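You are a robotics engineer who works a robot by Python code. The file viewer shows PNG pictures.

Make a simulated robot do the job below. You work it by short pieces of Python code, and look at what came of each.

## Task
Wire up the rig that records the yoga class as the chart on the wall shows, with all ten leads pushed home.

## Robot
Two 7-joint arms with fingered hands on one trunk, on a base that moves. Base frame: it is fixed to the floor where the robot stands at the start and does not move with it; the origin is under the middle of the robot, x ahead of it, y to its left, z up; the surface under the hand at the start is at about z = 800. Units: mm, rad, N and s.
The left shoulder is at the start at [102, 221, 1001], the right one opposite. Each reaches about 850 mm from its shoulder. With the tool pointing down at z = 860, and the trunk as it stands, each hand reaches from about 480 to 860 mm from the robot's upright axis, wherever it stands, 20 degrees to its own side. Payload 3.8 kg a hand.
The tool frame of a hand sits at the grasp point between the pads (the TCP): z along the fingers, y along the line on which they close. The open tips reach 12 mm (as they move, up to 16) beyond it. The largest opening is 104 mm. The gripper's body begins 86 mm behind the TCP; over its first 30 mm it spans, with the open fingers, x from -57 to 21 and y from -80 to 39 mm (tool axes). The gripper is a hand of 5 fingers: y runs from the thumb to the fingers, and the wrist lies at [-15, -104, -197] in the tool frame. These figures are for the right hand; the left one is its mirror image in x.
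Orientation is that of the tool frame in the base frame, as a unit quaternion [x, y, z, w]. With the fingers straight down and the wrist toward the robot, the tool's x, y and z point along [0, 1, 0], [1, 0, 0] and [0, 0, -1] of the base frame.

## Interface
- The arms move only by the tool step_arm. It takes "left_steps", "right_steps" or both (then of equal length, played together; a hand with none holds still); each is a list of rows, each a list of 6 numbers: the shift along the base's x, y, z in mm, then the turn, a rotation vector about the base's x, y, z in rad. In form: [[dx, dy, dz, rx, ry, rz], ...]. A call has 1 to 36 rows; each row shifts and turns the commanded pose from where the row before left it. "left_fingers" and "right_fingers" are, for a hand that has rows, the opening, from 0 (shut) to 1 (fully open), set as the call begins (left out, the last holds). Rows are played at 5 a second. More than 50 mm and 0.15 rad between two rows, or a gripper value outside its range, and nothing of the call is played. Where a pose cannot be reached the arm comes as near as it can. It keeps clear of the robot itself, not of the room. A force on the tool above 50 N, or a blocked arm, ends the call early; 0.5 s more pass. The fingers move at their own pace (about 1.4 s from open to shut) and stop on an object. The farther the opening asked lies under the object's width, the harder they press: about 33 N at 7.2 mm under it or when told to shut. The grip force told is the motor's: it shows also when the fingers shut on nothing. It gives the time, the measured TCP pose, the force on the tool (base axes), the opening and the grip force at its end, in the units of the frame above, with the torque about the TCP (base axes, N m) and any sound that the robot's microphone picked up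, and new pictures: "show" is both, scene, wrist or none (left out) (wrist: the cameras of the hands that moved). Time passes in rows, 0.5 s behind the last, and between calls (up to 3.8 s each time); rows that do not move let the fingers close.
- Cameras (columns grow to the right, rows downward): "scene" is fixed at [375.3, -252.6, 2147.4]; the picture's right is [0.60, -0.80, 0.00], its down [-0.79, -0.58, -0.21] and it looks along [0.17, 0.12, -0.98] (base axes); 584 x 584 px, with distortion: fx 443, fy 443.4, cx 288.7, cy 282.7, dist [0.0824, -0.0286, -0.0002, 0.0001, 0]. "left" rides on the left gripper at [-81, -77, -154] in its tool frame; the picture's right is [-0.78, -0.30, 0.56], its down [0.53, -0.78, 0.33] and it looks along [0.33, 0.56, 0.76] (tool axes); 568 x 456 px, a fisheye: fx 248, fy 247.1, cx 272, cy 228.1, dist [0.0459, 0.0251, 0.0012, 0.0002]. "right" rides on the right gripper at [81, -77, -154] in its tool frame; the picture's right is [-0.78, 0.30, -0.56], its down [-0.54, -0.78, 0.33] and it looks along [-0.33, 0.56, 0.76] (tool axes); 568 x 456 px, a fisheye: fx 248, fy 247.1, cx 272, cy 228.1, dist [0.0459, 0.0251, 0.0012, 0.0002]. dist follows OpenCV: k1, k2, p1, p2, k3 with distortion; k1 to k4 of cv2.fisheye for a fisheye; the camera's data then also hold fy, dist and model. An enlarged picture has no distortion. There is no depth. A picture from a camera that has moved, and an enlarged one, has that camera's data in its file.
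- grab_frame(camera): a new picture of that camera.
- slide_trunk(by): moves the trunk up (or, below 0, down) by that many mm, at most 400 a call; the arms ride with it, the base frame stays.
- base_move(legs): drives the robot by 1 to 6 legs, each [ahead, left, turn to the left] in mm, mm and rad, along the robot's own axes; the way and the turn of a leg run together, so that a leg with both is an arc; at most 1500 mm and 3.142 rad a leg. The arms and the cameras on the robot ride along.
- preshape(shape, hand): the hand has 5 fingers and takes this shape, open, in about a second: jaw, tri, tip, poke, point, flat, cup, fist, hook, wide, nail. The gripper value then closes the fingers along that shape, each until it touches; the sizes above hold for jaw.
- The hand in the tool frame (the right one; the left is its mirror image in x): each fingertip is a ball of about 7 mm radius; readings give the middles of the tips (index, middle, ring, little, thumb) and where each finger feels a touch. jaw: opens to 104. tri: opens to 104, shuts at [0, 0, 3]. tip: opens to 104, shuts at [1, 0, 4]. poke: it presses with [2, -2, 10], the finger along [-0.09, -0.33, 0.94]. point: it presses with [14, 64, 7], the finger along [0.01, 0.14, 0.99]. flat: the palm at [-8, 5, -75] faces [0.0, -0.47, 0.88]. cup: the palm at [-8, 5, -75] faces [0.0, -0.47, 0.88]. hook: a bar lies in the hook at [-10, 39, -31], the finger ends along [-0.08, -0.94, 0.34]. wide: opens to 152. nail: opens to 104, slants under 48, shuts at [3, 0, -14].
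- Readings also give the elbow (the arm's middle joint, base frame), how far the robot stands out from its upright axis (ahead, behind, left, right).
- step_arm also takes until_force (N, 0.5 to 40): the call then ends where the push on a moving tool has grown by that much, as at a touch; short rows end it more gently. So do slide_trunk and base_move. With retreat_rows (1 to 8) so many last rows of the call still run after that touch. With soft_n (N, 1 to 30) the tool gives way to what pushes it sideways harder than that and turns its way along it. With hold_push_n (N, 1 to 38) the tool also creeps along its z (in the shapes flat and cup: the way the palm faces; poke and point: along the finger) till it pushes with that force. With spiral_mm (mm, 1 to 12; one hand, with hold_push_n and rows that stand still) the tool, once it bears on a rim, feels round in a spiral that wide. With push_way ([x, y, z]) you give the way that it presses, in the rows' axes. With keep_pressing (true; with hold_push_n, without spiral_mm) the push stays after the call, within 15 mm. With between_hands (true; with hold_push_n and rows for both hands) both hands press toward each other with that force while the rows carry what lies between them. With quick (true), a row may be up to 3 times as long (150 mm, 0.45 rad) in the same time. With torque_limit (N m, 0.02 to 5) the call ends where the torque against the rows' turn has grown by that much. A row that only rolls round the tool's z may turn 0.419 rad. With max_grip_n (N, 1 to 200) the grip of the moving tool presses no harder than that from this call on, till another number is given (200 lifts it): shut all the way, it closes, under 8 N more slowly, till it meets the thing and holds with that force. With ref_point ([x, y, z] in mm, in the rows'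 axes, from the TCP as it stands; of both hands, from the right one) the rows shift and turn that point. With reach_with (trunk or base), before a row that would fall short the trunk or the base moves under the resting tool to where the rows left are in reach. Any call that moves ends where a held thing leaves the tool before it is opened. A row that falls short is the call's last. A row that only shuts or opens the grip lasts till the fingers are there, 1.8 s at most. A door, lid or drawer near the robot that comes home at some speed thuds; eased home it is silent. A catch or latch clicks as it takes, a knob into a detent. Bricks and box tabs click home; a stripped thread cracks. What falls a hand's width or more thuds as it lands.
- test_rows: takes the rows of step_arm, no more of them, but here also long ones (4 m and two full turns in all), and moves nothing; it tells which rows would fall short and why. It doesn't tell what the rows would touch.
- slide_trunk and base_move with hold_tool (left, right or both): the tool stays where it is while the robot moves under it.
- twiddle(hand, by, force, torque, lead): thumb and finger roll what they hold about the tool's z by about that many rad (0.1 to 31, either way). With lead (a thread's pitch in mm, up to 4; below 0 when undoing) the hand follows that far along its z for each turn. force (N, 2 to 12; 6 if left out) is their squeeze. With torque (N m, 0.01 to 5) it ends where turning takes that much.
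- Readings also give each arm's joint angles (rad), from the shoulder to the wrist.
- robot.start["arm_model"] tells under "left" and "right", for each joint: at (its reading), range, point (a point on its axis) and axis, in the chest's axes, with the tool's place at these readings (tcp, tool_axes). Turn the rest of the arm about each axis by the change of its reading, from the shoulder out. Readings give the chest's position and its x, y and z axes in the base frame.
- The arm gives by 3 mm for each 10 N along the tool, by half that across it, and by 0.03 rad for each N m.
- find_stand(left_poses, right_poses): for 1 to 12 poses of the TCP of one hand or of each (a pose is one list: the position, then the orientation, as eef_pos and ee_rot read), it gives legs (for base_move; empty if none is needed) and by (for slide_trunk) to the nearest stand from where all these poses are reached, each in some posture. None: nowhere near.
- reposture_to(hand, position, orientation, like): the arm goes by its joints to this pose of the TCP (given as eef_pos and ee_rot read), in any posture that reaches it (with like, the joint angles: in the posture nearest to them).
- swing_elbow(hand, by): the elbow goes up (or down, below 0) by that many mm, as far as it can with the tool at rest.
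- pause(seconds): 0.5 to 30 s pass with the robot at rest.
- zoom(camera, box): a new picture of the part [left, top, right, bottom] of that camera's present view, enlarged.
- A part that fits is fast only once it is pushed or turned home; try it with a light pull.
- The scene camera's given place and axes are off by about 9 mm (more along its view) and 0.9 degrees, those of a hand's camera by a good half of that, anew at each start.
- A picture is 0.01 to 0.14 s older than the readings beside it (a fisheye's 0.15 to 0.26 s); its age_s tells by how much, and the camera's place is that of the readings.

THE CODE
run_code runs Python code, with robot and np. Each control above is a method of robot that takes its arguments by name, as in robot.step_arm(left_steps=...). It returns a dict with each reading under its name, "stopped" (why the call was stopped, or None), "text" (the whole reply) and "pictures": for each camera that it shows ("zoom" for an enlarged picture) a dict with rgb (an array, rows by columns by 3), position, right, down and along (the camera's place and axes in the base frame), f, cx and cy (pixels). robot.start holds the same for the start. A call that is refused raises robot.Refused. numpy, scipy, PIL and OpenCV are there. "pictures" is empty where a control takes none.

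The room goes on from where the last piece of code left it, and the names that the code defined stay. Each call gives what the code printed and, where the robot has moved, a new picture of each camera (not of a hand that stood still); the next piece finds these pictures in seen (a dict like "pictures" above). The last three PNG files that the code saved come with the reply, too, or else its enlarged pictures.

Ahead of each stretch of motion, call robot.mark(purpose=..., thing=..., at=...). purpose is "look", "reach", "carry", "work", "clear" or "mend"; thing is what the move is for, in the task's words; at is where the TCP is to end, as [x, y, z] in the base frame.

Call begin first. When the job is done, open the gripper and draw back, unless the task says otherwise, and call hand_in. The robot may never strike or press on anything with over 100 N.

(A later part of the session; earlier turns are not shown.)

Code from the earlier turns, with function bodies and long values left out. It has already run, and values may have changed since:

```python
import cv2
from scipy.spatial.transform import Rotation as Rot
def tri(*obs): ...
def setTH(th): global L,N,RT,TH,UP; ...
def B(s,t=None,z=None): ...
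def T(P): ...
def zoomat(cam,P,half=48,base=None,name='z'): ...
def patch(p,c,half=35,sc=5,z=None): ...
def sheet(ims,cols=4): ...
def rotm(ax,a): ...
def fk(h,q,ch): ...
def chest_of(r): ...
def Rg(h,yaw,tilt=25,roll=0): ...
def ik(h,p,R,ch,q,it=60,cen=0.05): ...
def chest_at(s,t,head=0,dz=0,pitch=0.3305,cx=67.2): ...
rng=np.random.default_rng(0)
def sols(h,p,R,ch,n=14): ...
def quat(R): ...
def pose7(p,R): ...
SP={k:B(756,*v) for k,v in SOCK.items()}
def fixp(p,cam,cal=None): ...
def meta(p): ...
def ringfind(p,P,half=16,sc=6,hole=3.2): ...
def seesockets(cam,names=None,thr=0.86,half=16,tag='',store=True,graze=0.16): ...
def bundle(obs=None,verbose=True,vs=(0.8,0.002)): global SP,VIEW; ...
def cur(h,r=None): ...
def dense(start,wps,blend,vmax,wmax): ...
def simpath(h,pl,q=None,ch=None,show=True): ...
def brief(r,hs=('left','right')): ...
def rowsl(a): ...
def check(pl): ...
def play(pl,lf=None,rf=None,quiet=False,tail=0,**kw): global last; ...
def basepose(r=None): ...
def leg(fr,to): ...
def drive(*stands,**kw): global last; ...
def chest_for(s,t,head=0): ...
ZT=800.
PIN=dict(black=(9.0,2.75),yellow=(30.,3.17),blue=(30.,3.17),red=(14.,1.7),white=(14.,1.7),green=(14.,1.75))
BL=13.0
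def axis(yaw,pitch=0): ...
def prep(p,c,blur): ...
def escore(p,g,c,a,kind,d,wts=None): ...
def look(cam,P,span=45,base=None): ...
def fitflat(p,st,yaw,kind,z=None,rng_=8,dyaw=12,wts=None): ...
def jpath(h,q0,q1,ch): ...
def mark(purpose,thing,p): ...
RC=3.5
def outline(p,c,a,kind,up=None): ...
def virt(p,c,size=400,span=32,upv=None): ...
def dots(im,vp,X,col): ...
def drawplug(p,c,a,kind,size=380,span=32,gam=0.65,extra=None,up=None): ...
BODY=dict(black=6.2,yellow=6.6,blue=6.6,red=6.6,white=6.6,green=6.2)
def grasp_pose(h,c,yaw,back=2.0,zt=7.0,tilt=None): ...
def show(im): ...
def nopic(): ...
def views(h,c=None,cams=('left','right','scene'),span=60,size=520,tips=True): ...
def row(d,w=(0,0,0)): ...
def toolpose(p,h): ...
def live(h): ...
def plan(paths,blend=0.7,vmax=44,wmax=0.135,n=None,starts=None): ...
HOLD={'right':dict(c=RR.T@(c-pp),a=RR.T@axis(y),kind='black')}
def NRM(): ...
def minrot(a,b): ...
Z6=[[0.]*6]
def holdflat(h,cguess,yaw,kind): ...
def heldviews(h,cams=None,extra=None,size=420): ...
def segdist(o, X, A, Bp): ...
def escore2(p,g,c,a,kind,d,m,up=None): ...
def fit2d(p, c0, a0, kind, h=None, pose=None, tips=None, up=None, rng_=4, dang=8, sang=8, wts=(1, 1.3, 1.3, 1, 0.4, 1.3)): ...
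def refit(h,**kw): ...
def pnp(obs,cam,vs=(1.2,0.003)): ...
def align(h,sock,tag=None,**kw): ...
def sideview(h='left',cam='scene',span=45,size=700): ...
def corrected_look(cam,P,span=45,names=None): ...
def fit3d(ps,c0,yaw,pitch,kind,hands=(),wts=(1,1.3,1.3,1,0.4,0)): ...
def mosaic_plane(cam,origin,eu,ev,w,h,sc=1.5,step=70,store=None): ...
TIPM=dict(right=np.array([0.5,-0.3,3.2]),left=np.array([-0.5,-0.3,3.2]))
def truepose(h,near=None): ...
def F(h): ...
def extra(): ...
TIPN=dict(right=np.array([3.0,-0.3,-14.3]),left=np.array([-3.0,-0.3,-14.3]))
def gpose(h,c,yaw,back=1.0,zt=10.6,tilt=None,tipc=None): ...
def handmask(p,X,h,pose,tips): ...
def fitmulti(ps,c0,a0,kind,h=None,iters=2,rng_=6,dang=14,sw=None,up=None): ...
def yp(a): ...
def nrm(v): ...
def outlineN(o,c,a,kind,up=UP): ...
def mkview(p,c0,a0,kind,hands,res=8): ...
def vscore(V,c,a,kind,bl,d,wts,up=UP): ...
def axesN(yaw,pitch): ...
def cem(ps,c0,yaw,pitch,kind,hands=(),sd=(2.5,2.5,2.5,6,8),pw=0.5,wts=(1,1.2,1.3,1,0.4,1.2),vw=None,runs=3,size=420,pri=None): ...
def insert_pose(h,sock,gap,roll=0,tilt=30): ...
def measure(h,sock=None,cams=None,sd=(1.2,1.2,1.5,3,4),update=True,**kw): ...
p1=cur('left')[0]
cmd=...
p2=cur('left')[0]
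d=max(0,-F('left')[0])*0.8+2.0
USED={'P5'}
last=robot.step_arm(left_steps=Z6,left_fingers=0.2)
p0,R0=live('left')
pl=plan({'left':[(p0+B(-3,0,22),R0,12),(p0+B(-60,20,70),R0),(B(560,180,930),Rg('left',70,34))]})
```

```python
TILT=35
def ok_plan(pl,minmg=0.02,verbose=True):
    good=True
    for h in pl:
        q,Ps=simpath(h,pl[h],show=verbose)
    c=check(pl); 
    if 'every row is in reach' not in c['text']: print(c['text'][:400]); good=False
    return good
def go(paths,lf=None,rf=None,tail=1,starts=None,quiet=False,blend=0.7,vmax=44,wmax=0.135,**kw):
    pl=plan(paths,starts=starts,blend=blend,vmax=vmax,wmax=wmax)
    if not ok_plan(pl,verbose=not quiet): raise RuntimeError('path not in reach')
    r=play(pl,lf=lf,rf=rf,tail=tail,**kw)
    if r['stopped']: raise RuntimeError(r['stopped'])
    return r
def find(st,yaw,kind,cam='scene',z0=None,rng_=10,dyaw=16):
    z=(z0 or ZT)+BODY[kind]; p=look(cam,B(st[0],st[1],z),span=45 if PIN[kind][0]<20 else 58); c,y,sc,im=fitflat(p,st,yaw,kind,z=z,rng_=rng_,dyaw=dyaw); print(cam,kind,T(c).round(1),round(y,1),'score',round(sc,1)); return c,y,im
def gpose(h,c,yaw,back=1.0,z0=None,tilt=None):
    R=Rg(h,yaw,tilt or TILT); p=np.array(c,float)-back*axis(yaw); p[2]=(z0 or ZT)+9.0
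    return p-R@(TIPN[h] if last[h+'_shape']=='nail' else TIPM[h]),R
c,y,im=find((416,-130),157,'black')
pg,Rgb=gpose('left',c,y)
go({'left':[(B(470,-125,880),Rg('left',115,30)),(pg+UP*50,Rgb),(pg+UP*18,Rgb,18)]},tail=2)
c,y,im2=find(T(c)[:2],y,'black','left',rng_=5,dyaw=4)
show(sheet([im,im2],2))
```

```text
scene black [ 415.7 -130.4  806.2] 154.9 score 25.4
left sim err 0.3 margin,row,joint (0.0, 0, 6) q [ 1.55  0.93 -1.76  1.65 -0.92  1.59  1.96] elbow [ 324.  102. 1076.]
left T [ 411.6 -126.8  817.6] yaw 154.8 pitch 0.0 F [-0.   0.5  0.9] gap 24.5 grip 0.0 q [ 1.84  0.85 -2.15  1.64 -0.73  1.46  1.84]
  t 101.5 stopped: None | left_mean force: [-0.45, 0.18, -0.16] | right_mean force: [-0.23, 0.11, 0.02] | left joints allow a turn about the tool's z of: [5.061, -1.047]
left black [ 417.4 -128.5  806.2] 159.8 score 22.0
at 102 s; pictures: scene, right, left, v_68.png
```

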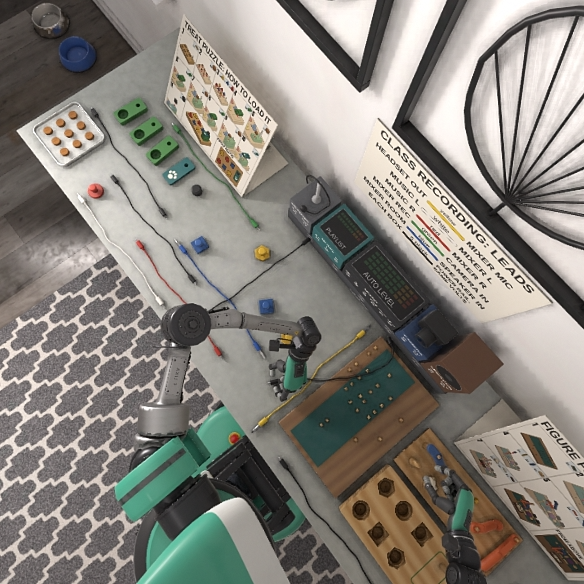

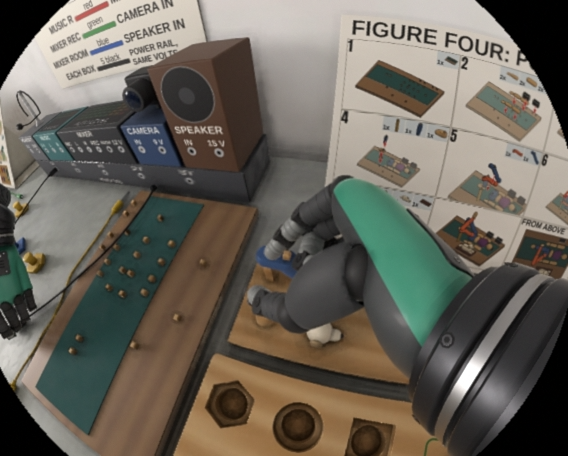

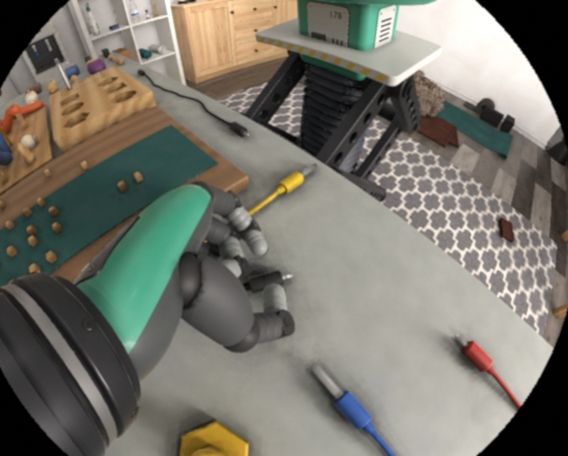

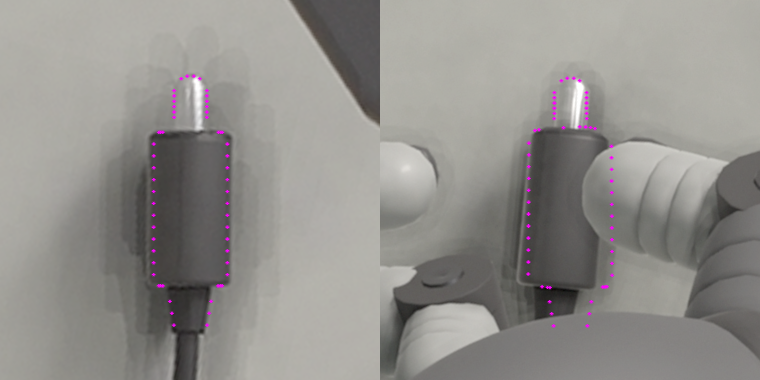

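```python
def outlineN(o,c,a,kind,roll=None):
    v=nrm(c-o); w=nrm(np.cross(a,v)); u=np.cross(w,a); e2=nrm(UP-(a@UP)[:,None]*a); e1=np.cross(a,e2); dot=lambda x,y:(x*y).sum(-1,keepdims=True)
    if roll is not None:
        r=np.radians(roll)[:,None]; e1,e2=np.cos(r)*e1+np.sin(r)*e2,-np.sin(r)*e1+np.cos(r)*e2
    pl,pr=PIN[kind]; rb=BODY[kind]; X=[];Nn=[];lab=[]
    sup=lambda d,sh=0:(rb-RC)*(np.tanh(8*dot(d,e1))*e1+np.tanh(8*dot(d,e2))*e2)+(RC-sh)*d
    for sg in(1,-1):
        s_=sup(sg*w)
        for k in np.linspace(-BL+2,BL-1.5,12): X.append(c+k*a+s_); Nn.append(sg*w); lab.append(0)
        for k in np.linspace(BL+2.5,BL+pl-2.5,6 if pl<20 else 10): X.append(c+k*a+sg*pr*w); Nn.append(sg*w); lab.append(1)
        for k in (2.5,4.5,6.5): X.append(c-(BL+k)*a+sg*(3.9-0.17*k)*w); Nn.append(sg*w); lab.append(4)
    av=dot(a,v)
    for e,lb in((1,2),(-1,3)):
        side=np.where(e*av<0,1.,-1.)
        for ph in(-1.1,-.85,-.6,.6,.85,1.1): X.append(c+e*(BL-0.1)*a+sup(np.sin(ph)*w+side*np.cos(ph)*u,0.5)); Nn.append(e*a); lab.append(lb)
    f=nrm(a-av*v)
    for ph in(-0.7,-0.25,0.25,0.7): d=np.cos(ph)*f+np.sin(ph)*w; X.append(c+(BL+pl-pr)*a+pr*d); Nn.append(d); lab.append(5)
    return np.stack(X,1),np.stack(Nn,1),np.array(lab)
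def vscore(V,c,a,kind,bl,d,wts,roll=None):
    if bl not in V['cache']: V['cache'][bl]=cv2.GaussianBlur(V['g'],(0,0),bl*V['res'])
    g=V['cache'][bl]; vp=V['vp']; X,Nn,lab=outlineN(vp['position'],c,a,kind,roll)
    def px(Y): q=(Y-vp['position'])@V['R']; return (q[...,0]/q[...,2]*vp['f']+vp['cx']).astype(np.float32),(q[...,1]/q[...,2]*vp['f']+vp['cy']).astype(np.float32)
    sm=lambda G,Y: cv2.remap(G,*px(Y),cv2.INTER_LINEAR,borderMode=cv2.BORDER_REPLICATE)
    e=np.tanh(np.linalg.norm(sm(g,X+d*Nn)-sm(g,X-d*Nn),axis=2)/0.22)
    return (e*sm(V['mask'],X)*np.array(wts)[lab]).sum(1)
def cem(ps,c0,yaw,pitch,kind,hands=(),sd=(2.5,2.5,2.5,6,8),pw=0.5,wts=(1,1.2,1.3,1,0.4,1.2),vw=None,runs=3,size=400,pri=None):
    HD={h:(live(h),last[h+'_fingertips']) for h in hands}; a0=axis(yaw,pitch); Vs=[mkview(p,c0,a0,kind,HD) for p in ps]; sd=np.r_[sd,22.]; pri=np.r_[sd[:5] if pri is None else pri,200.]; vw=vw or [1]*len(ps)
    def sc(x,bl,d):
        c=c0+B(x[:,:3]); a=axesN(yaw+x[:,3],pitch+x[:,4]); return sum(w_*vscore(V,c,a,kind,bl,d,wts,x[:,5]) for V,w_ in zip(Vs,vw))-pw*((x/pri)**2).sum(1)
    out=[]
    for r in range(runs):
        mu=np.zeros(6); C=np.diag(sd**2)*(1+0.5*r)
        for it in range(14):
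            bl,d=(0.55,0.8) if it<5 else (0.35,0.55) if it<9 else (0.2,0.35); n=3000 if it==0 else 500
            x=rng.multivariate_normal(mu,C,n); s=sc(x,bl,d); el=x[np.argsort(-s)[:30]]; mu=el.mean(0); C=np.cov(el.T)*1.4+np.diag((sd*0.01)**2)
        out.append((float(sc(mu[None],0.2,0.35)[0]),mu))
    s,mu=max(out,key=lambda o:o[0]); c=c0+B(mu[:3]); a=axis(yaw+mu[3],pitch+mu[4]); ims=[]
    for V in Vs:
        k=size/V['im'].shape[0]; im=cv2.resize((255*(V['im']/255.)**0.65*(0.85+0.15*V['mask'][...,None])).astype('uint8'),(size,size),interpolation=cv2.INTER_AREA); vp=dict(V['vp']); vp['f']*=k; vp['cx']=vp['cy']=size/2-0.3
        dots(im,vp,outlineN(vp['position'],c[None],a[None],kind,mu[5:6])[0][0],(255,0,255) if kind!='red' else (0,255,255)); ims.append(im)
    return dict(c=c,a=a,score=s,all=[(round(o[0],1),o[1].round(1)) for o in out],ims=ims,tip=c+a*(BL+PIN[kind][0]),roll=mu[5],Vs=Vs)
def refind(h,c,yaw,kind,z0=None):
    c0=np.r_[c[:2],(z0 or ZT)+BODY[kind]]; p=look(h,c0+axis(yaw)*PIN[kind][0]/2,44 if PIN[kind][0]<20 else 58)
    f=cem([p],c0,yaw,0,kind,[h],sd=(2.2,2.2,0.1,2.5,0.8),runs=2); print(h,'sees',T(f['c']).round(1),yp(f['a']),'moved',T(f['c']-c0).round(1),[o[0] for o in f['all']],'roll %.0f'%f['roll']); return f['c'],yp(f['a'])[0],f['ims'][0]
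def grasp(h,c,yaw,kind,z0=None,back=1.0,grip=24,tilt=None):
    global last
    pg,Rgb=gpose(h,c,yaw,back,z0,tilt); p0,R0=live(h); d=pg-p0; w=Rot.from_matrix(Rgb@R0.T).as_rotvec(); dz=d[2]+2.0
    k=h+'_steps'; rows=[row(np.r_[d[:2]*0.6,dz*0.25],w*0.6),row(np.r_[d[:2]*0.4,dz*0.35],w*0.4),row([0,0,dz*0.28]),row([0,0,dz*0.12])]
    last=robot.step_arm(**{k:rows})
    last=robot.step_arm(**{k:Z6*4},hold_push_n=3,push_way=[0,0,-1]); print('touch',T(cur(h)[0]-pg).round(1),F(h).round(1),last.get(h+'_touch'),extra())
    if F(h)[2]<1.2: last=robot.step_arm(**{k:Z6*3},hold_push_n=3,push_way=[0,0,-1]); print('touch',T(cur(h)[0]-pg).round(1),F(h).round(1),last.get(h+'_touch'),extra())
    if cur(h)[0][2]-pg[2]>2.6: raise RuntimeError('stopped high')
    last=robot.step_arm(**{k:Z6*2,h+'_fingers':0},max_grip_n=grip,hold_push_n=3,push_way=[0,0,-1]); print('shut',T(cur(h)[0]-pg).round(1),F(h).round(1),'gap',last[h+'_finger_gap'],'grip',last[h+'_finger_force'],np.array(last[h+'_fingertips'])[[0,4]].ravel(),last.get(h+'_touch'),extra())
    sx=1 if h=='right' else -1; g=np.radians((tilt or TILT)-2); a=np.array([sx*np.cos(g),0,np.sin(g)])
    HOLD[h]=dict(c=np.array([sx*2.2,-1.5,-11.8])+a*back,a=a,kind=kind)
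c,y,im=refind('left',B(415.7,-130.4,806),154.9,'black')
grasp('left',c,y,'black',grip=20)
mark('carry','black power lead to the rail 12 V',SP['P12']-N*30)
last=robot.step_arm(left_steps=[row(B(0,0,3)),row(B(0,0,6)),row(B(0,0,10)),row(B(0,0,10))]+Z6*2); brief(last,['left']); print(last['left_fingertips'])
f=measure('left',cams=('left',),sd=(1.5,1.5,0.8,4,3))
show(sheet([im]+f['ims'],3))
```

```text
left sees [ 417.2 -129.7  806.2] (155.2, 0.1) moved [ 1.5  0.7 -0. ] [24.9, 25.0] roll -20
touch [-0.   1.2  0.4] [0.2 0.3 1.5] [None, [12.0, 1.5, -23.8], [34.2, 25.1, -27.9], [49.8, 16.6, -39.1], None] []
shut [-0.1  1.1 -0.1] [ 0.  -0.5  1.6] gap 7.3 grip 17.4 [ -3.7   8.8 -13.4  -2.9 -13.1 -16. ] [[-2.7, 6.5, -12.4], None, None, [49.0, 12.4, -39.4], [-3.0, -7.9, -15.1]] []
left T [ 412.2 -128.5  823.9] yaw 154.8 pitch -0.1 F [ 0.7 -0.1  0. ] gap 6.3 grip 8.6 q [ 1.85  0.85 -2.14  1.65 -0.73  1.48  1.85]
  t 106.8 stopped: None | left_mean force: [0.37, 0.58, -0.55] | left_touch: [[-1.9, 5.8, -11.8], -, -, -, [-3.3, -8.4, -13.4]] | right_mean force: [-0.55, 0.13, 0.21] | left joints allow a turn about the tool's z of: [5.061, -1.047]
[[-3.0, 10.4, -12.8], [8.0, -1.6, -59.3], [24.3, -3.8, -64.9], [37.4, -4.8, -71.0], [-3.4, -13.8, -15.2]]
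left rings [0] scores [18.8, 18.8, 15.2] change [ 1.2 -0.5 -0.1] yaw,pitch (153.0, 3.5) was (155.0, 1.9) in hand [ -1.9  -1.6 -11.9] [-0.85 -0.04  0.52]
at 107 s; pictures: scene, left, v_71.png
```

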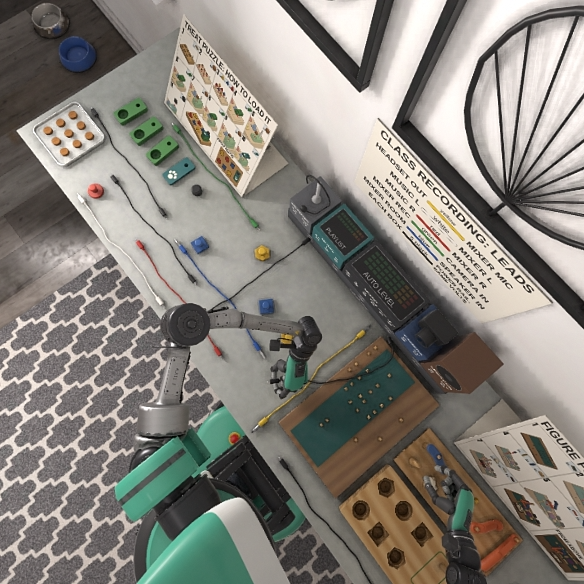

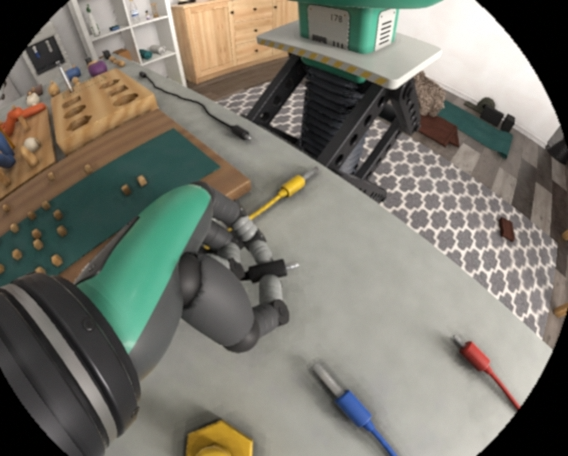

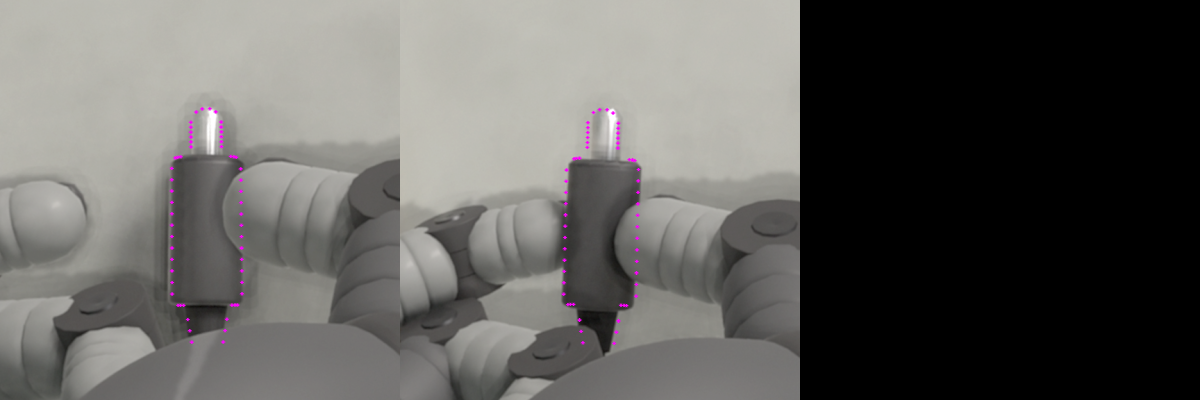

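```python
TILT=31
go({'left':[(B(425,-135,885),Rg('left',115,30)),(B(480,-150,970),Rg('left',50,30)),(B(580,-190,1080),Rg('left',0,50)),(B(690,-230,1190),Rg('left',0,72),30),(B(715,-200,1265),Rg('left',0,80),22),(B(720,-122,1285),Rg('left',0,80),18)]},tail=3)
p=look('right',B(670,-130,900),span=160); im,vp=virt(p,B(670,-130,900),600,150,upv=UP)
dots(im,vp,[B(670,-122,z) for z in range(800,1000,20)],(255,0,255))
p=look('scene',B(670,-130,850),span=130); im2,vp2=virt(p,B(670,-130,850),600,130,upv=N)
show(sheet([im,im2],2))
```

```text
left sim err 0.0 margin,row,joint (0.01, 12, 6) q [ 2.38  0.65 -1.82  1.73 -2.49  1.7  -0.16] elbow [ 335.   41. 1264.]
left T [ 721.1 -121.4 1286.3] yaw 0.3 pitch 49.5 F [ 0.6  0.1 -0.7] gap 5.8 grip 8.3 q [ 2.6   0.57 -2.1   1.73 -2.32  1.57 -0.02]
  t 115.7 stopped: None | left_mean force: [-0.07, -0.08, -0.38] | left_touch: [[-3.0, 5.3, -12.8], -, -, -, [-3.0, -7.6, -13.5]] | right_mean force: [-0.25, 0.39, 0.13] | left joints allow a turn about the tool's z of: [0.873, -3.491]
at 116 s; pictures: scene, left, v_72.png
```

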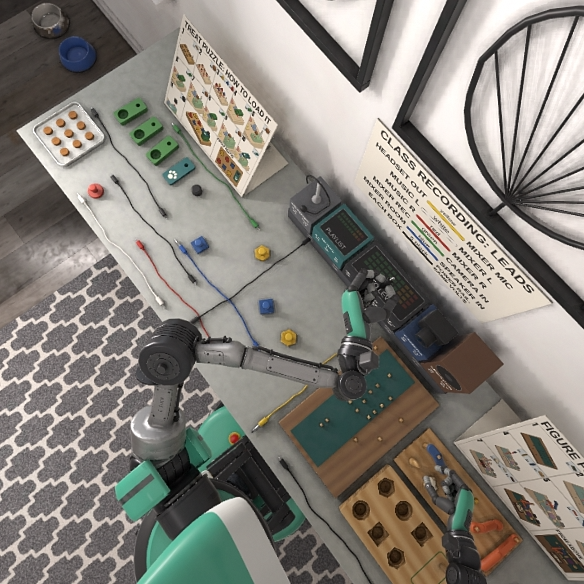

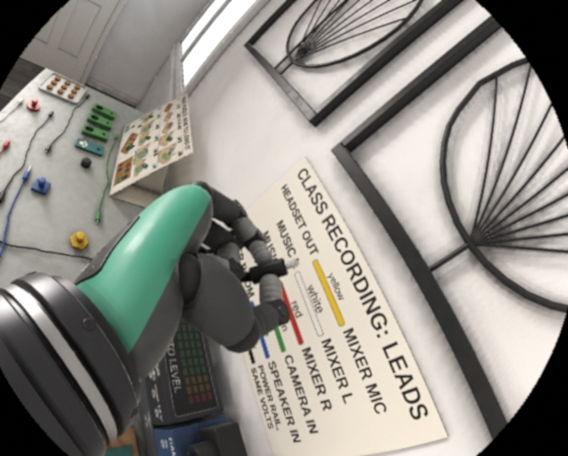

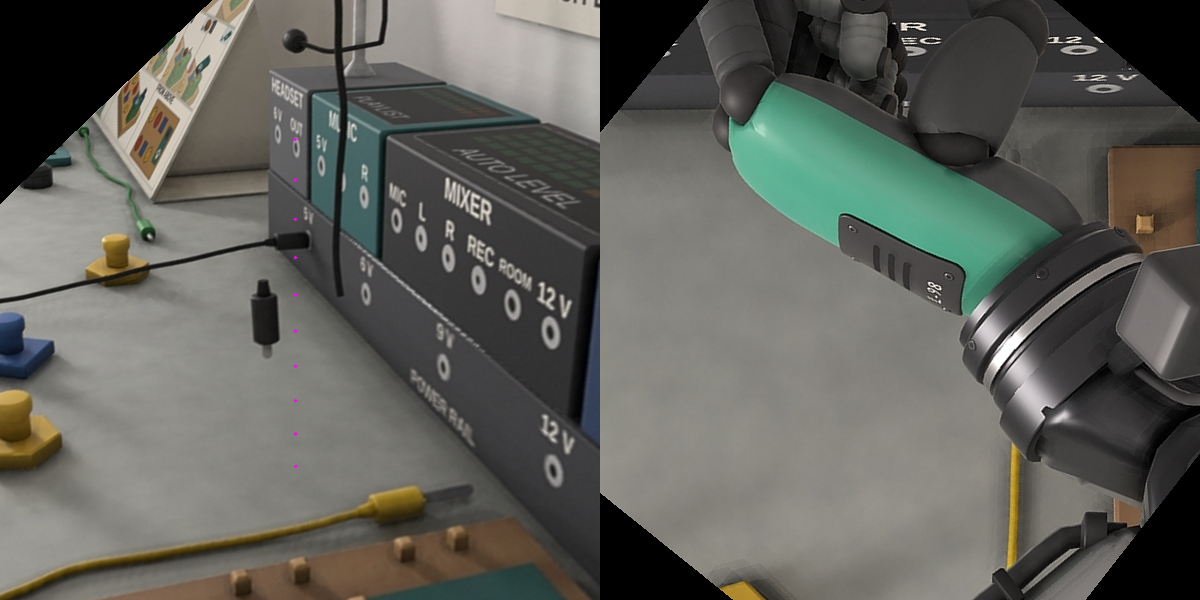

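```python
def insert_pose(h,sock,gap,roll=0,tilt=31):
    H=HOLD[h]; n=NRM(); R=Rg(h,0,tilt,roll); R=minrot(R@H['a'],n)@R
    c=SP[sock]-n*(gap+BL+PIN[H['kind']][0]); return c-R@H['c'],R
pi,Ri=insert_pose('left','P12',12)
go({'left':[(B(730,-120,1205),Rg('left',0,80),20),(B(640,-118,1165),Rg('left',0,72),25),(B(600,-135,1090),Rg('left',0,58),30),(B(595,-190,1000),Rg('left',0,45)),(B(660,-222,910),Ri),(pi+B(-12,0,14),Ri,30),(pi,Ri,12)]},tail=2)
f=measure('left','P12',cams=('left','scene','right'),sd=(1.5,1.5,2,4,5))
show(sheet(f['ims'],3))
```

```text
left sim err 0.0 margin,row,joint (0.06, 12, 6) q [ 1.74  0.13 -2.03  1.11 -2.11  1.54 -0.24] elbow [ 423. -101. 1106.]
left T [ 735.9 -219.6  823.9] yaw 2.1 pitch 0.0 F [-0.3  0.1  0. ] gap 5.0 grip 8.8 q [ 1.76  0.12 -2.07  1.11 -2.07  1.52 -0.23]
  t 125.5 stopped: None | left_mean force: [-0.38, -0.02, -0.45] | left_touch: [[-3.4, 4.9, -10.8], -, -, -, [-3.2, -7.8, -13.3]] | right_mean force: [-0.16, 0.79, -0.32] | left joints allow a turn about the tool's z of: [1.396, -3.491]
left rings [8, None, 6] scores [43.6, 43.8, 43.9] change [ 1.  -1.2  0.1] yaw,pitch (-4.3, 8.3) was (0.1, -0.3) in hand [ -2.8  -2.8 -11.5] [-0.92 -0.11  0.38]
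   socket - tip (s,t,z) [11.43  3.53 -2.3 ]
at 126 s; pictures: scene, left, v_76.png
```

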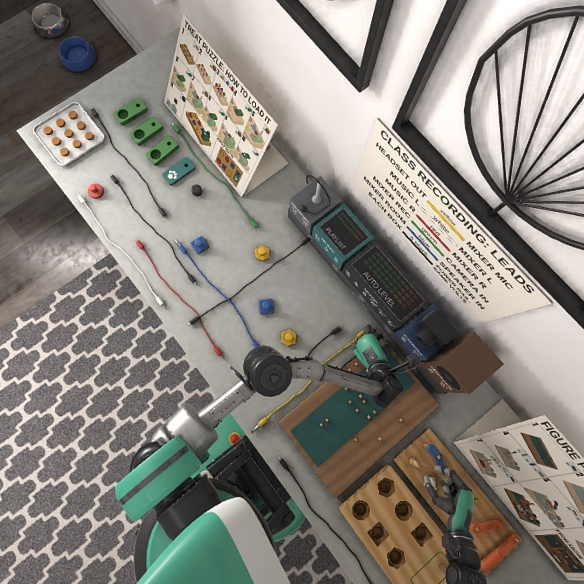

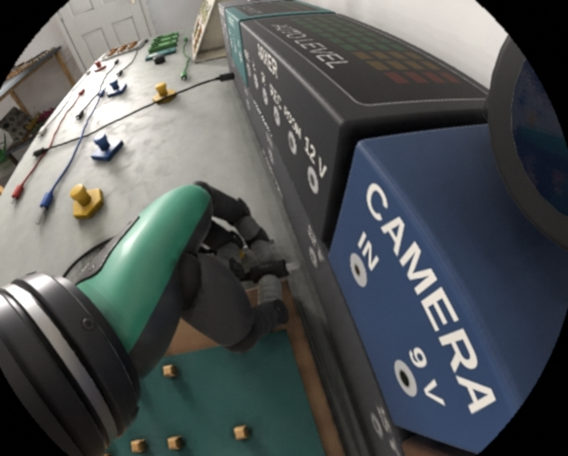

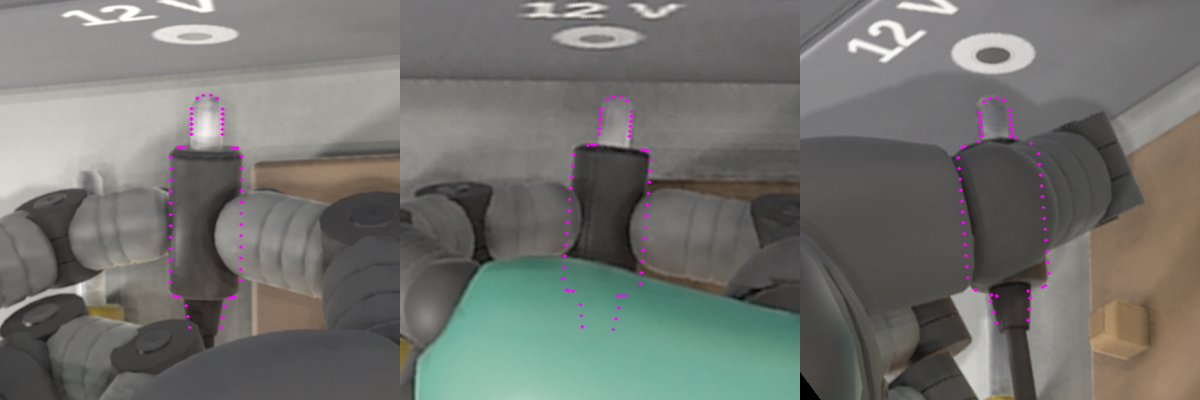

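```python
def campos(h,p,R): return T(p+R@np.array([86 if h=='right' else -86,-86,-166.]))
pi,Ri=insert_pose('left','P12',5,roll=-20); print('camera body at full depth',campos('left',pi+N*15,Ri))
go({'left':[(pi-N*5+UP*1,Ri,6),(pi,Ri,4)]},starts={'left':(f['tp'],f['tR'])},tail=2,wmax=0.1,max_grip_n=24,lf=0)
f=measure('left','P12',cams=('left','scene','right'),sd=(1.2,1.2,1.2,3,3))
show(sheet(f['ims'],3))
```

```text
camera body at full depth [ 782.11 -237.95 1025.9 ]
left sim err 0.0 margin,row,joint (0.47, 0, 6) q [ 1.7   0.26 -1.83  1.06 -1.9   1.42 -0.4 ] elbow [ 419.  -65. 1102.]
left T [ 741.7 -221.2  824.5] yaw 3.3 pitch -9.8 F [ 1.2 -0.5 -0.4] gap 5.5 grip 11.3 q [ 1.74  0.26 -1.89  1.07 -1.86  1.4  -0.39]
  t 127.6 stopped: None | left_mean force: [0.19, 0.34, 0.05] | left_touch: [[-3.4, 4.8, -10.9], -, -, -, [-2.8, -8.3, -14.1]] | right_mean force: [0.41, -0.29, -0.06] | left joints allow a turn about the tool's z of: [1.396, -0.873]
left rings [0, None, 5] scores [36.2, 36.2, 36.2] change [ 0.1  0.1 -1. ] yaw,pitch (5.0, -2.3) was (0.0, 0.0) in hand [ -2.6  -2.4 -10.5] [-0.92 -0.02  0.4 ]
   socket - tip (s,t,z) [ 6.67 -2.37  0.39]
at 128 s; pictures: scene, left, v_80.png
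```

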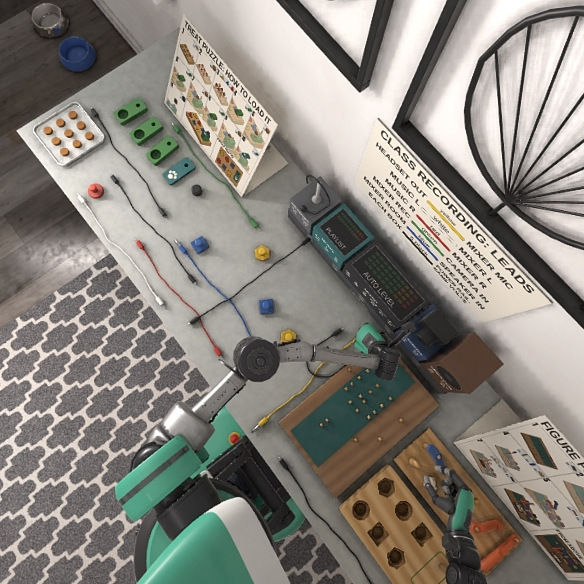

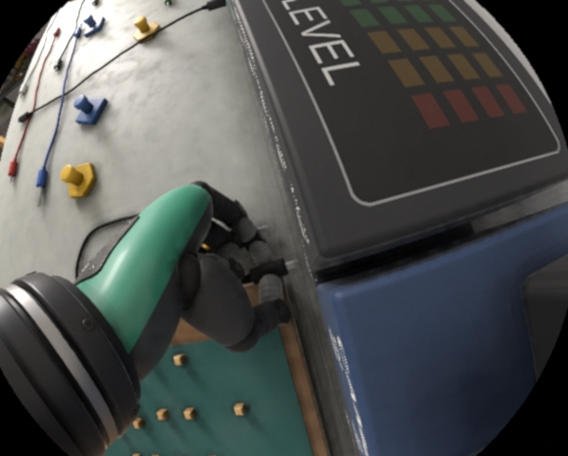

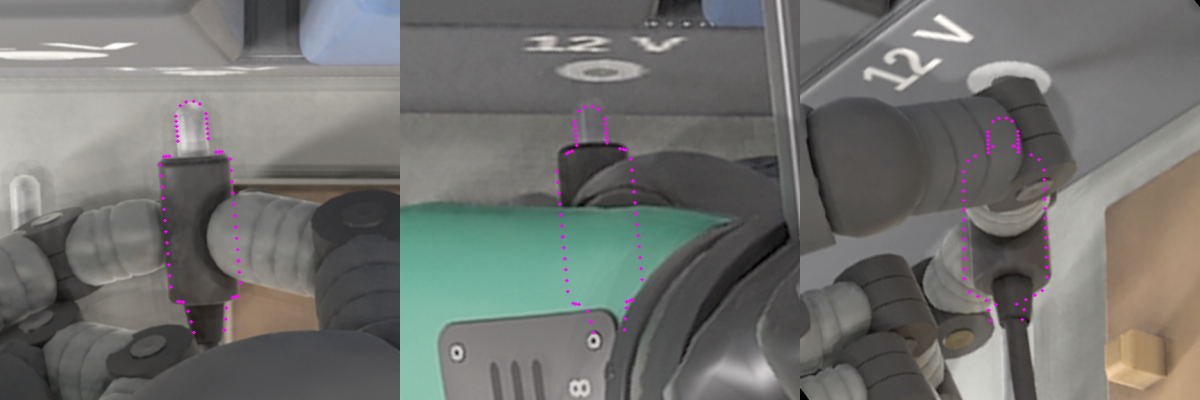

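```python
def cem(ps,c0,yaw,pitch,kind,hands=(),sd=(2.5,2.5,2.5,6,8),pw=0.5,wts=(1,1.2,1.3,1,0.4,1.2),vw=None,runs=3,size=400,pri=None,free=None):
    HD={h:(live(h),last[h+'_fingertips']) for h in hands}; a0=axis(yaw,pitch); Vs=[mkview(p,c0,a0,kind,HD) for p in ps]; vw=vw or [1]*len(ps)
    free=free or [0]*len(ps); fi=[i for i,v in enumerate(free) if v>0]; ex=np.repeat([free[i] for i in fi],2)
    sd=np.r_[sd,22.,ex]; pri=np.r_[sd[:5] if pri is None else pri,200.,ex]; nd=len(sd)
    def off(x,i):
        if i not in fi: return 0
        k=6+2*fi.index(i); return x[:,k:k+1]*Vs[i]['vp']['right']+x[:,k+1:k+2]*Vs[i]['vp']['down']
    def sc(x,bl,d):
        c=c0+B(x[:,:3]); a=axesN(yaw+x[:,3],pitch+x[:,4]); return sum(w_*vscore(V,c+off(x,i),a,kind,bl,d,wts,x[:,5]) for i,(V,w_) in enumerate(zip(Vs,vw)))-pw*((x/pri)**2).sum(1)
    out=[]
    for r in range(runs):
        mu=np.zeros(nd); C=np.diag(sd**2)*(1+0.5*r); ni=14+3*len(fi)
        for it in range(ni):
            bl,d=(0.55,0.8) if it<0.36*ni else (0.35,0.55) if it<0.64*ni else (0.2,0.35); n=3000 if it==0 else 600
            x=rng.multivariate_normal(mu,C,n); s=sc(x,bl,d); el=x[np.argsort(-s)[:40]]; mu=el.mean(0); C=np.cov(el.T)*1.4+np.diag((sd*0.01)**2)
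        out.append((float(sc(mu[None],0.2,0.35)[0]),mu))
    s,mu=max(out,key=lambda o:o[0]); c=c0+B(mu[:3]); a=axis(yaw+mu[3],pitch+mu[4]); ims=[]; offs=[np.ravel(off(mu[None],i))+np.zeros(3) for i in range(len(Vs))]
    for V,o_ in zip(Vs,offs):
        k=size/V['im'].shape[0]; im=cv2.resize((255*(V['im']/255.)**0.65*(0.85+0.15*V['mask'][...,None])).astype('uint8'),(size,size),interpolation=cv2.INTER_AREA); vp=dict(V['vp']); vp['f']*=k; vp['cx']=vp['cy']=size/2-0.3
        dots(im,vp,outlineN(vp['position'],(c+o_)[None],a[None],kind,mu[5:6])[0][0],(255,0,255) if kind!='red' else (0,255,255)); ims.append(im); V['vps']=vp
    return dict(c=c,a=a,score=s,all=[(round(o[0],1),o[1].round(1)) for o in out],ims=ims,tip=c+a*(BL+PIN[kind][0]),roll=mu[5],Vs=Vs,offs=offs)
def measure(h,sock=None,cams=None,sd=(1.3,1.3,1.5,3,4),update=True,**kw):
    H=HOLD[h]; tp,tR,nr=truepose(h); c0=tp+tR@H['c']; y0,p0=yp(tR@H['a']); o='left' if h=='right' else 'right'
    ps=[corrected_look(c_,c0+tR@H['a']*PIN[H['kind']][0]/2,44 if PIN[H['kind']][0]<20 else 58) for c_ in (cams or (h,'scene',o))]; ps=[p for p in ps if p is not None]
    free=[0 if len(ps)==1 else 1.3 if p.get('nr',9)<2 else 0 for p in ps]
    f=cem(ps,c0,y0,p0,H['kind'],[h],sd=sd,free=free,**kw); tp=tp-f['offs'][0]; f['tp'],f['tR']=tp,tR
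    ch_,ah=tR.T@(f['c']-tp),tR.T@f['a']
    print(h,'rings',[p.get('nr') for p in ps],'scores',[o[0] for o in f['all']],'change',T(f['c']-c0).round(1),'yaw,pitch',yp(f['a']),'was',(y0,p0),'in hand',ch_.round(1),ah.round(3))
    if update: H['c'],H['a']=ch_,ah
    if sock:
        f['e']=T(SP[sock]-f['tip']); print('   socket - tip (s,t,z)',f['e'].round(2))
        for im,V,o_ in zip(f['ims'],f['Vs'],f['offs']): dots(im,V['vps'],[SP[sock]+o_-NRM()*k for k in(0,2,4)],(0,255,0))
    return f
def nudge(h,f,sock,gap,ga=0.7,**kw):
    rv=Rot.from_matrix(minrot(f['a'],NRM())).as_rotvec()*ga; Rr=Rot.from_rotvec(rv).as_matrix(); tgt=SP[sock]-NRM()*gap
    p=tgt+Rr@(f['tp']-f['tip']); return go({h:[(p,Rr@f['tR'],4)]},starts={h:(f['tp'],f['tR'])},blend=0.35,wmax=0.06,tail=2,quiet=True,**kw)
f=measure('left','P12')
nudge('left',f,'P12',3.0)
f=measure('left','P12'); show(sheet(f['ims'],3))
```

```text
left rings [0, None, 5] scores [45.7, 45.7, 45.7] change [ 1.1  0.3 -1.1] yaw,pitch (4.3, -0.7) was (5.0, -2.3) in hand [-1.9 -1.9 -9.9] [-0.93 -0.04  0.37]
   socket - tip (s,t,z) [ 5.5  -2.42  0.85]
left T [ 743.7 -221.9  824.7] yaw 0.6 pitch -9.5 F [0.2 0.1 0.7] gap 5.5 grip 11.0 q [ 1.74  0.27 -1.89  1.08 -1.87  1.37 -0.43]
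  t 128.7 stopped: None | left_mean force: [0.03, 0.17, 0.08] | left_touch: [[-3.1, 5.1, -11.5], -, -, -, [-2.9, -7.9, -14.3]] | right_mean force: [-0.02, 0.14, -0.38] | left joints allow a turn about the tool's z of: [1.396, -0.698]
left rings [0, None, 5] scores [46.9, 47.0, 46.8] change [ 0.4 -0.7 -0. ] yaw,pitch (2.3, 2.3) was (1.7, -0.2) in hand [ -1.8  -2.  -10. ] [-0.94 -0.04  0.33]
   socket - tip (s,t,z) [ 2.4   0.12 -2.11]
at 129 s; pictures: scene, v_87.png
```

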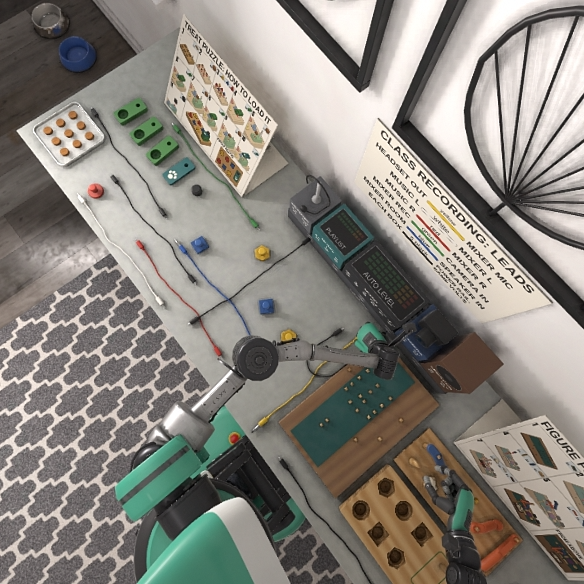

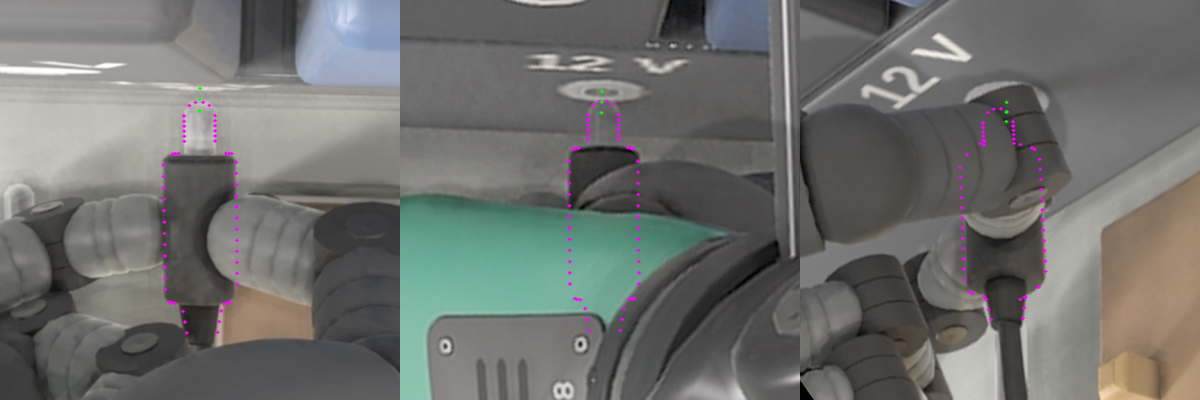

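```python
def step(h,rows,**kw):
    global last
    last=robot.step_arm(**{h+'_steps':rows},**kw); return last
def log(h,p1,tag=''): print(tag,T(cur(h)[0]-p1).round(1),'F',F(h).round(1),'gap',last[h+'_finger_gap'],'grip',last[h+'_finger_force'],np.array(last[h+'_fingertips'])[[0,4]].ravel(),extra())
def heard(): return any('snap' in l or 'click' in l for l in extra())
def enter(h,e,depth=5.5):
    n=NRM(); lat=B(0,e[1],e[2]); d=e[0]+depth; k=max(2,int(np.ceil((d-1)/2.5)))
    assert 'every row' in robot.test_rows(**{h+'_steps':[row(n*(d+20)/2)]*2})['text']
    p1=cur(h)[0]; step(h,[row(n*1.0+lat)]+[row(n*(d-1)/k)]*k+Z6*2); log(h,p1,'enter %.1f'%d); return p1
def home(h,p1,first=9.0,fmax=17):
    n=NRM(); k=int(np.ceil(first/2.3)); step(h,[row(n*first/k)]*k+Z6*2); log(h,p1,'push'); ok=heard()
    while not ok and -F(h)[0]<fmax and not last['stopped'] and np.linalg.norm(F(h)[1:])<8 and last[h+'_finger_gap']>2:
        step(h,[row(n*2.5)]+Z6*2); log(h,p1,'push'); ok=heard()
    return ok
def tug(h):
    n=NRM(); p2=cur(h)[0]; d=(max(0,-F(h)[0])+3.0)/1.6; step(h,[row(-n*d/2)]*2+Z6*2); log(h,p2,'tug'); return F(h)[0]
mark('work','push black lead into the power rail 12 V',cur('left')[0]+N*12)
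p1=enter('left',[2.4,0.1,-0.9])
if -F('left')[0]<5.5 and np.linalg.norm(F('left')[1:])<4:
    if home('left',p1): tug('left')
views('left',c=SP['P12']-N*14,span=30,tips=False,size=420)
```

```text
enter 7.9 [ 7.8 -0.5 -0.8] F [-2.4 -0.  -0.6] gap 4.7 grip 10.8 [ -3.    9.  -13.   -2.1 -13.6 -14.5] []
push [13.3  0.  -0.2] F [-10.   -0.6  -0.4] gap 5.2 grip 23.9 [ -3.9   9.3 -11.5  -0.5 -12.3 -16.1] []
push [14.3 -0.6  0.3] F [-11.8   0.2  -0.5] gap 5.3 grip 24.4 [ -3.9   9.3 -11.5  -0.5 -12.3 -16.1] ['heard: snap']
tug [-1.3  0.2 -2. ] F [ 4.  -1.2 -0.3] gap 4.5 grip 24.0 [ -4.1   8.8 -13.9  -3.3 -13.9 -15.1] []
at 133 s; pictures: scene, left, v_88.png
```

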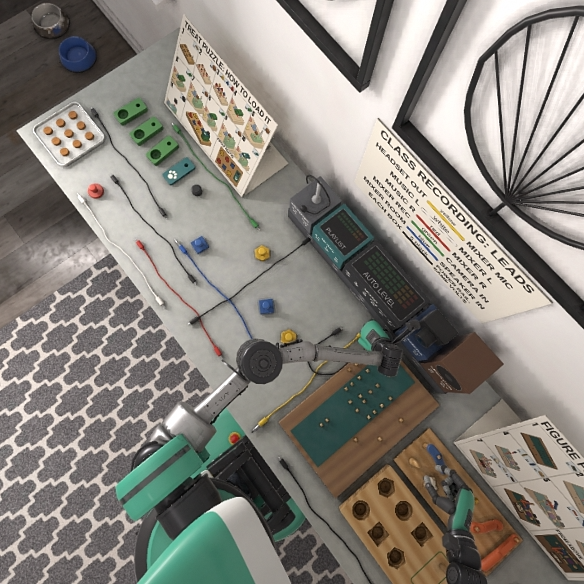

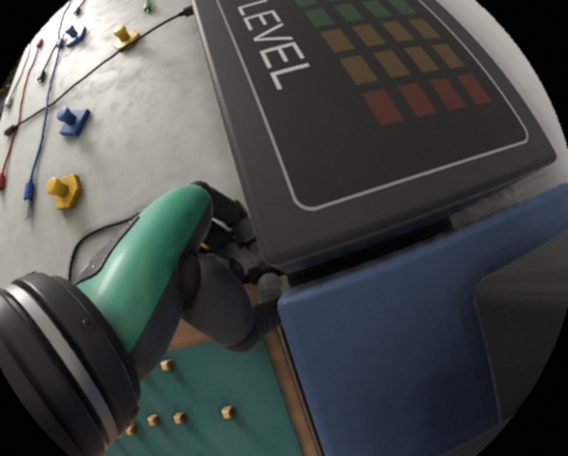

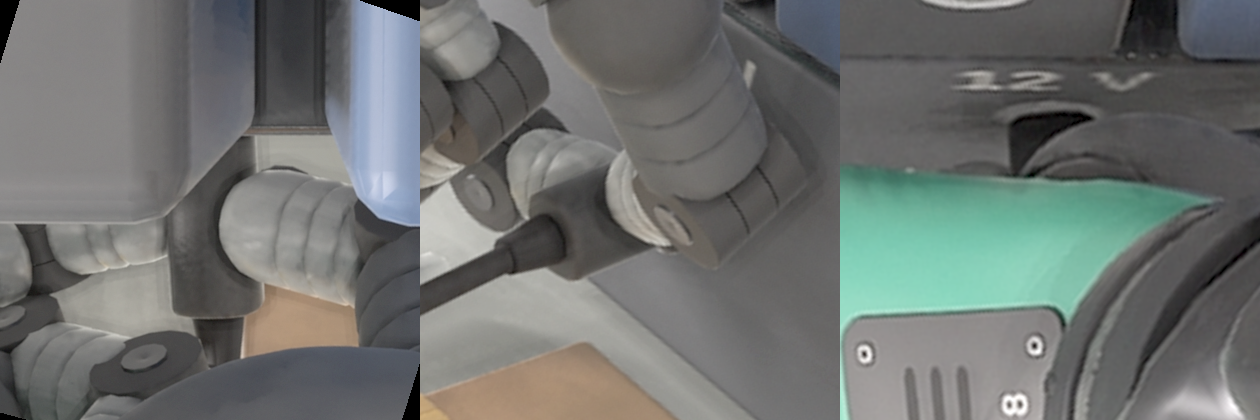

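```python
def release(h,sock,op=0.19):
    USED.add(sock); step(h,[row(NRM()*max(0,F(h)[0])/1.8)],**{h+'_fingers':op}); print('released',F(h).round(1),last[h+'_finger_gap'],extra())
    p0,R0=live(h); u=-R0[:,2]-NRM()*(-R0[:,2]@NRM()); u/=np.linalg.norm(u)
    return [(p0+u*20-N*3,R0,12),(p0+u*42-N*30,R0,25)]
c,y,im=find((665,-115),0,'black',rng_=22,dyaw=40)
mark('clear','black lead at the power rail 12 V',B(700,-220,870))
w=release('left','P12')
pg,Rgb=gpose('left',c,y); mark('reach','black lead for the mixer 12 V',pg)
go({'left':w+[(pg+UP*62,Rgb),(pg+UP*18,Rgb,18)]},lf=0.24,tail=2)
c,y,im2=refind('left',c,y,'black')
p=look('scene',B(660,-160,806),span=150); im3,vp=virt(p,B(660,-160,806),400,130,upv=N)
show(sheet([im,im2,im3],3))
```

```text
scene black [ 653.  -130.4  806.2] -6.5 score 30.8
released [-0.4  0.3  0.7] 9.5 []
left sim err 0.0 margin,row,joint (0.44, 8, 6) q [ 1.78  0.62 -2.05  1.76 -2.35  1.55 -0.17] elbow [ 384.   35. 1117.]
left T [ 656.2 -132.   811.2] yaw -6.4 pitch 0.1 F [-0.6  0.3  0.3] gap 25.5 grip 0.0 q [ 1.84  0.58 -2.14  1.76 -2.3   1.5  -0.12]
  t 137.2 stopped: None | left_mean force: [0.1, 0.2, 0.01] | right_mean force: [-0.33, 0.07, 0.41] | left joints allow a turn about the tool's z of: [0.873, -3.665]
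left sees [ 651.8 -130.7  806.2] (-5.9, 0.2) moved [-1.2 -0.3 -0. ] [27.1, 27.1] roll 5
at 137 s; pictures: scene, left, v_89.png
```

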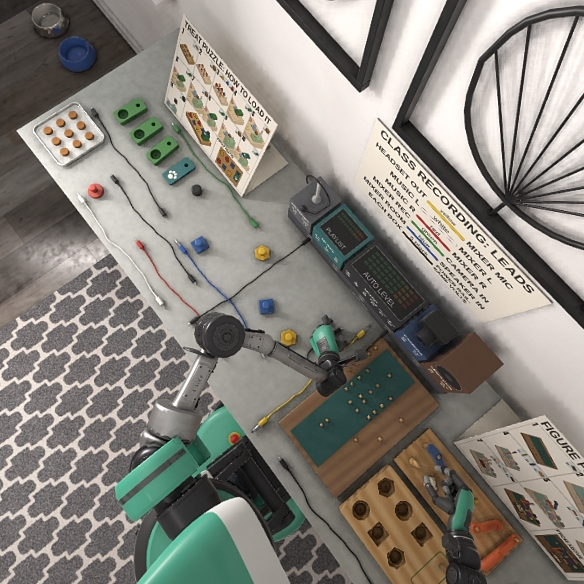

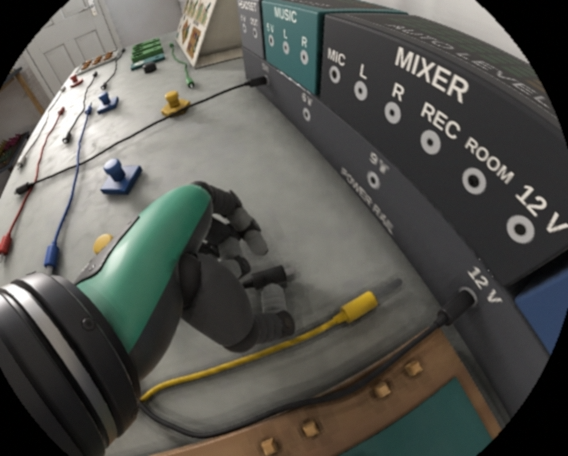

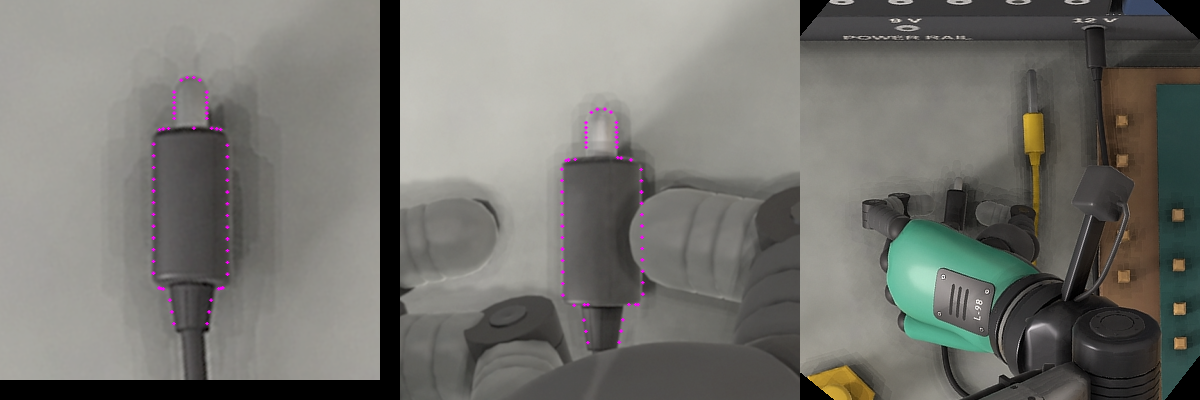

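```python
def release(h,sock,op=0.19):
    USED.add(sock); step(h,[row(NRM()*max(0,F(h)[0])/1.8)]+Z6*2,**{h+'_fingers':op}); print('released',F(h).round(1),last[h+'_finger_gap'],extra())
    p0,R0=live(h); u=-R0[:,2]-NRM()*(-R0[:,2]@NRM()); u/=np.linalg.norm(u)
    return [(p0+u*20-N*3,R0,12),(p0+u*42-N*30,R0,25)]
grasp('left',c,y,'black',grip=24)
pi,Ri=insert_pose('left','X12',14); p0,R0=live('left')
mark('carry','black lead to the mixer 12 V',pi)
go({'left':[(p0+UP*20,R0,7),(p0+B(10,-15,70),Ri,25),(pi+B(-15,5,3),Ri,30),(pi,Ri,12)]},tail=2)
f=measure('left','X12',sd=(1.5,1.5,2,4,5)); show(sheet(f['ims'],3))
```

```text
touch [ 0.8 -0.8  0. ] [-0.1  0.   0.8] [[1.7, 19.9, -8.5], [12.0, 1.2, -24.5], None, None, None] []
touch [ 0.8 -0.8 -0.1] [ 0.2 -0.5  3.1] [[2.8, 22.7, -8.5], [11.5, 1.3, -23.6], None, None, None] []
shut [ 0.9 -0.7 -0.4] [-0.1  0.5  2.4] gap 6.9 grip 23.7 [ -3.1   9.1 -14.7  -3.5 -12.5 -16.3] [[-3.4, 5.5, -10.2], None, None, None, [-3.8, -7.8, -13.6]] []
left sim err 0.0 margin,row,joint (0.35, 7, 6) q [ 1.88  0.23 -1.99  1.25 -2.04  1.6  -0.33] elbow [ 420.  -72. 1148.]
left T [ 734.  -204.4  887.1] yaw 0.3 pitch -2.0 F [ 0.2  0.1 -1. ] gap 6.8 grip 11.5 q [ 1.85  0.23 -1.96  1.24 -2.07  1.61 -0.34]
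  t 145.3 stopped: None | left_mean force: [-0.24, -0.33, -0.15] | left_touch: [[-2.9, 4.4, -13.5], -, -, -, [-3.5, -8.1, -14.7]] | right_mean force: [0.34, -0.11, 0.34] | left joints allow a turn about the tool's z of: [1.571, -3.84]
left rings [8, None, 4] scores [50.1, 50.1, 50.2] change [-0.  -0.7  1.5] yaw,pitch (-2.1, 2.8) was (0.4, -0.1) in hand [ -3.8  -2.2 -12.7] [-0.9  -0.04  0.44]
   socket - tip (s,t,z) [13.3   1.68  0.68]
at 145 s; pictures: scene, left, v_93.png
```

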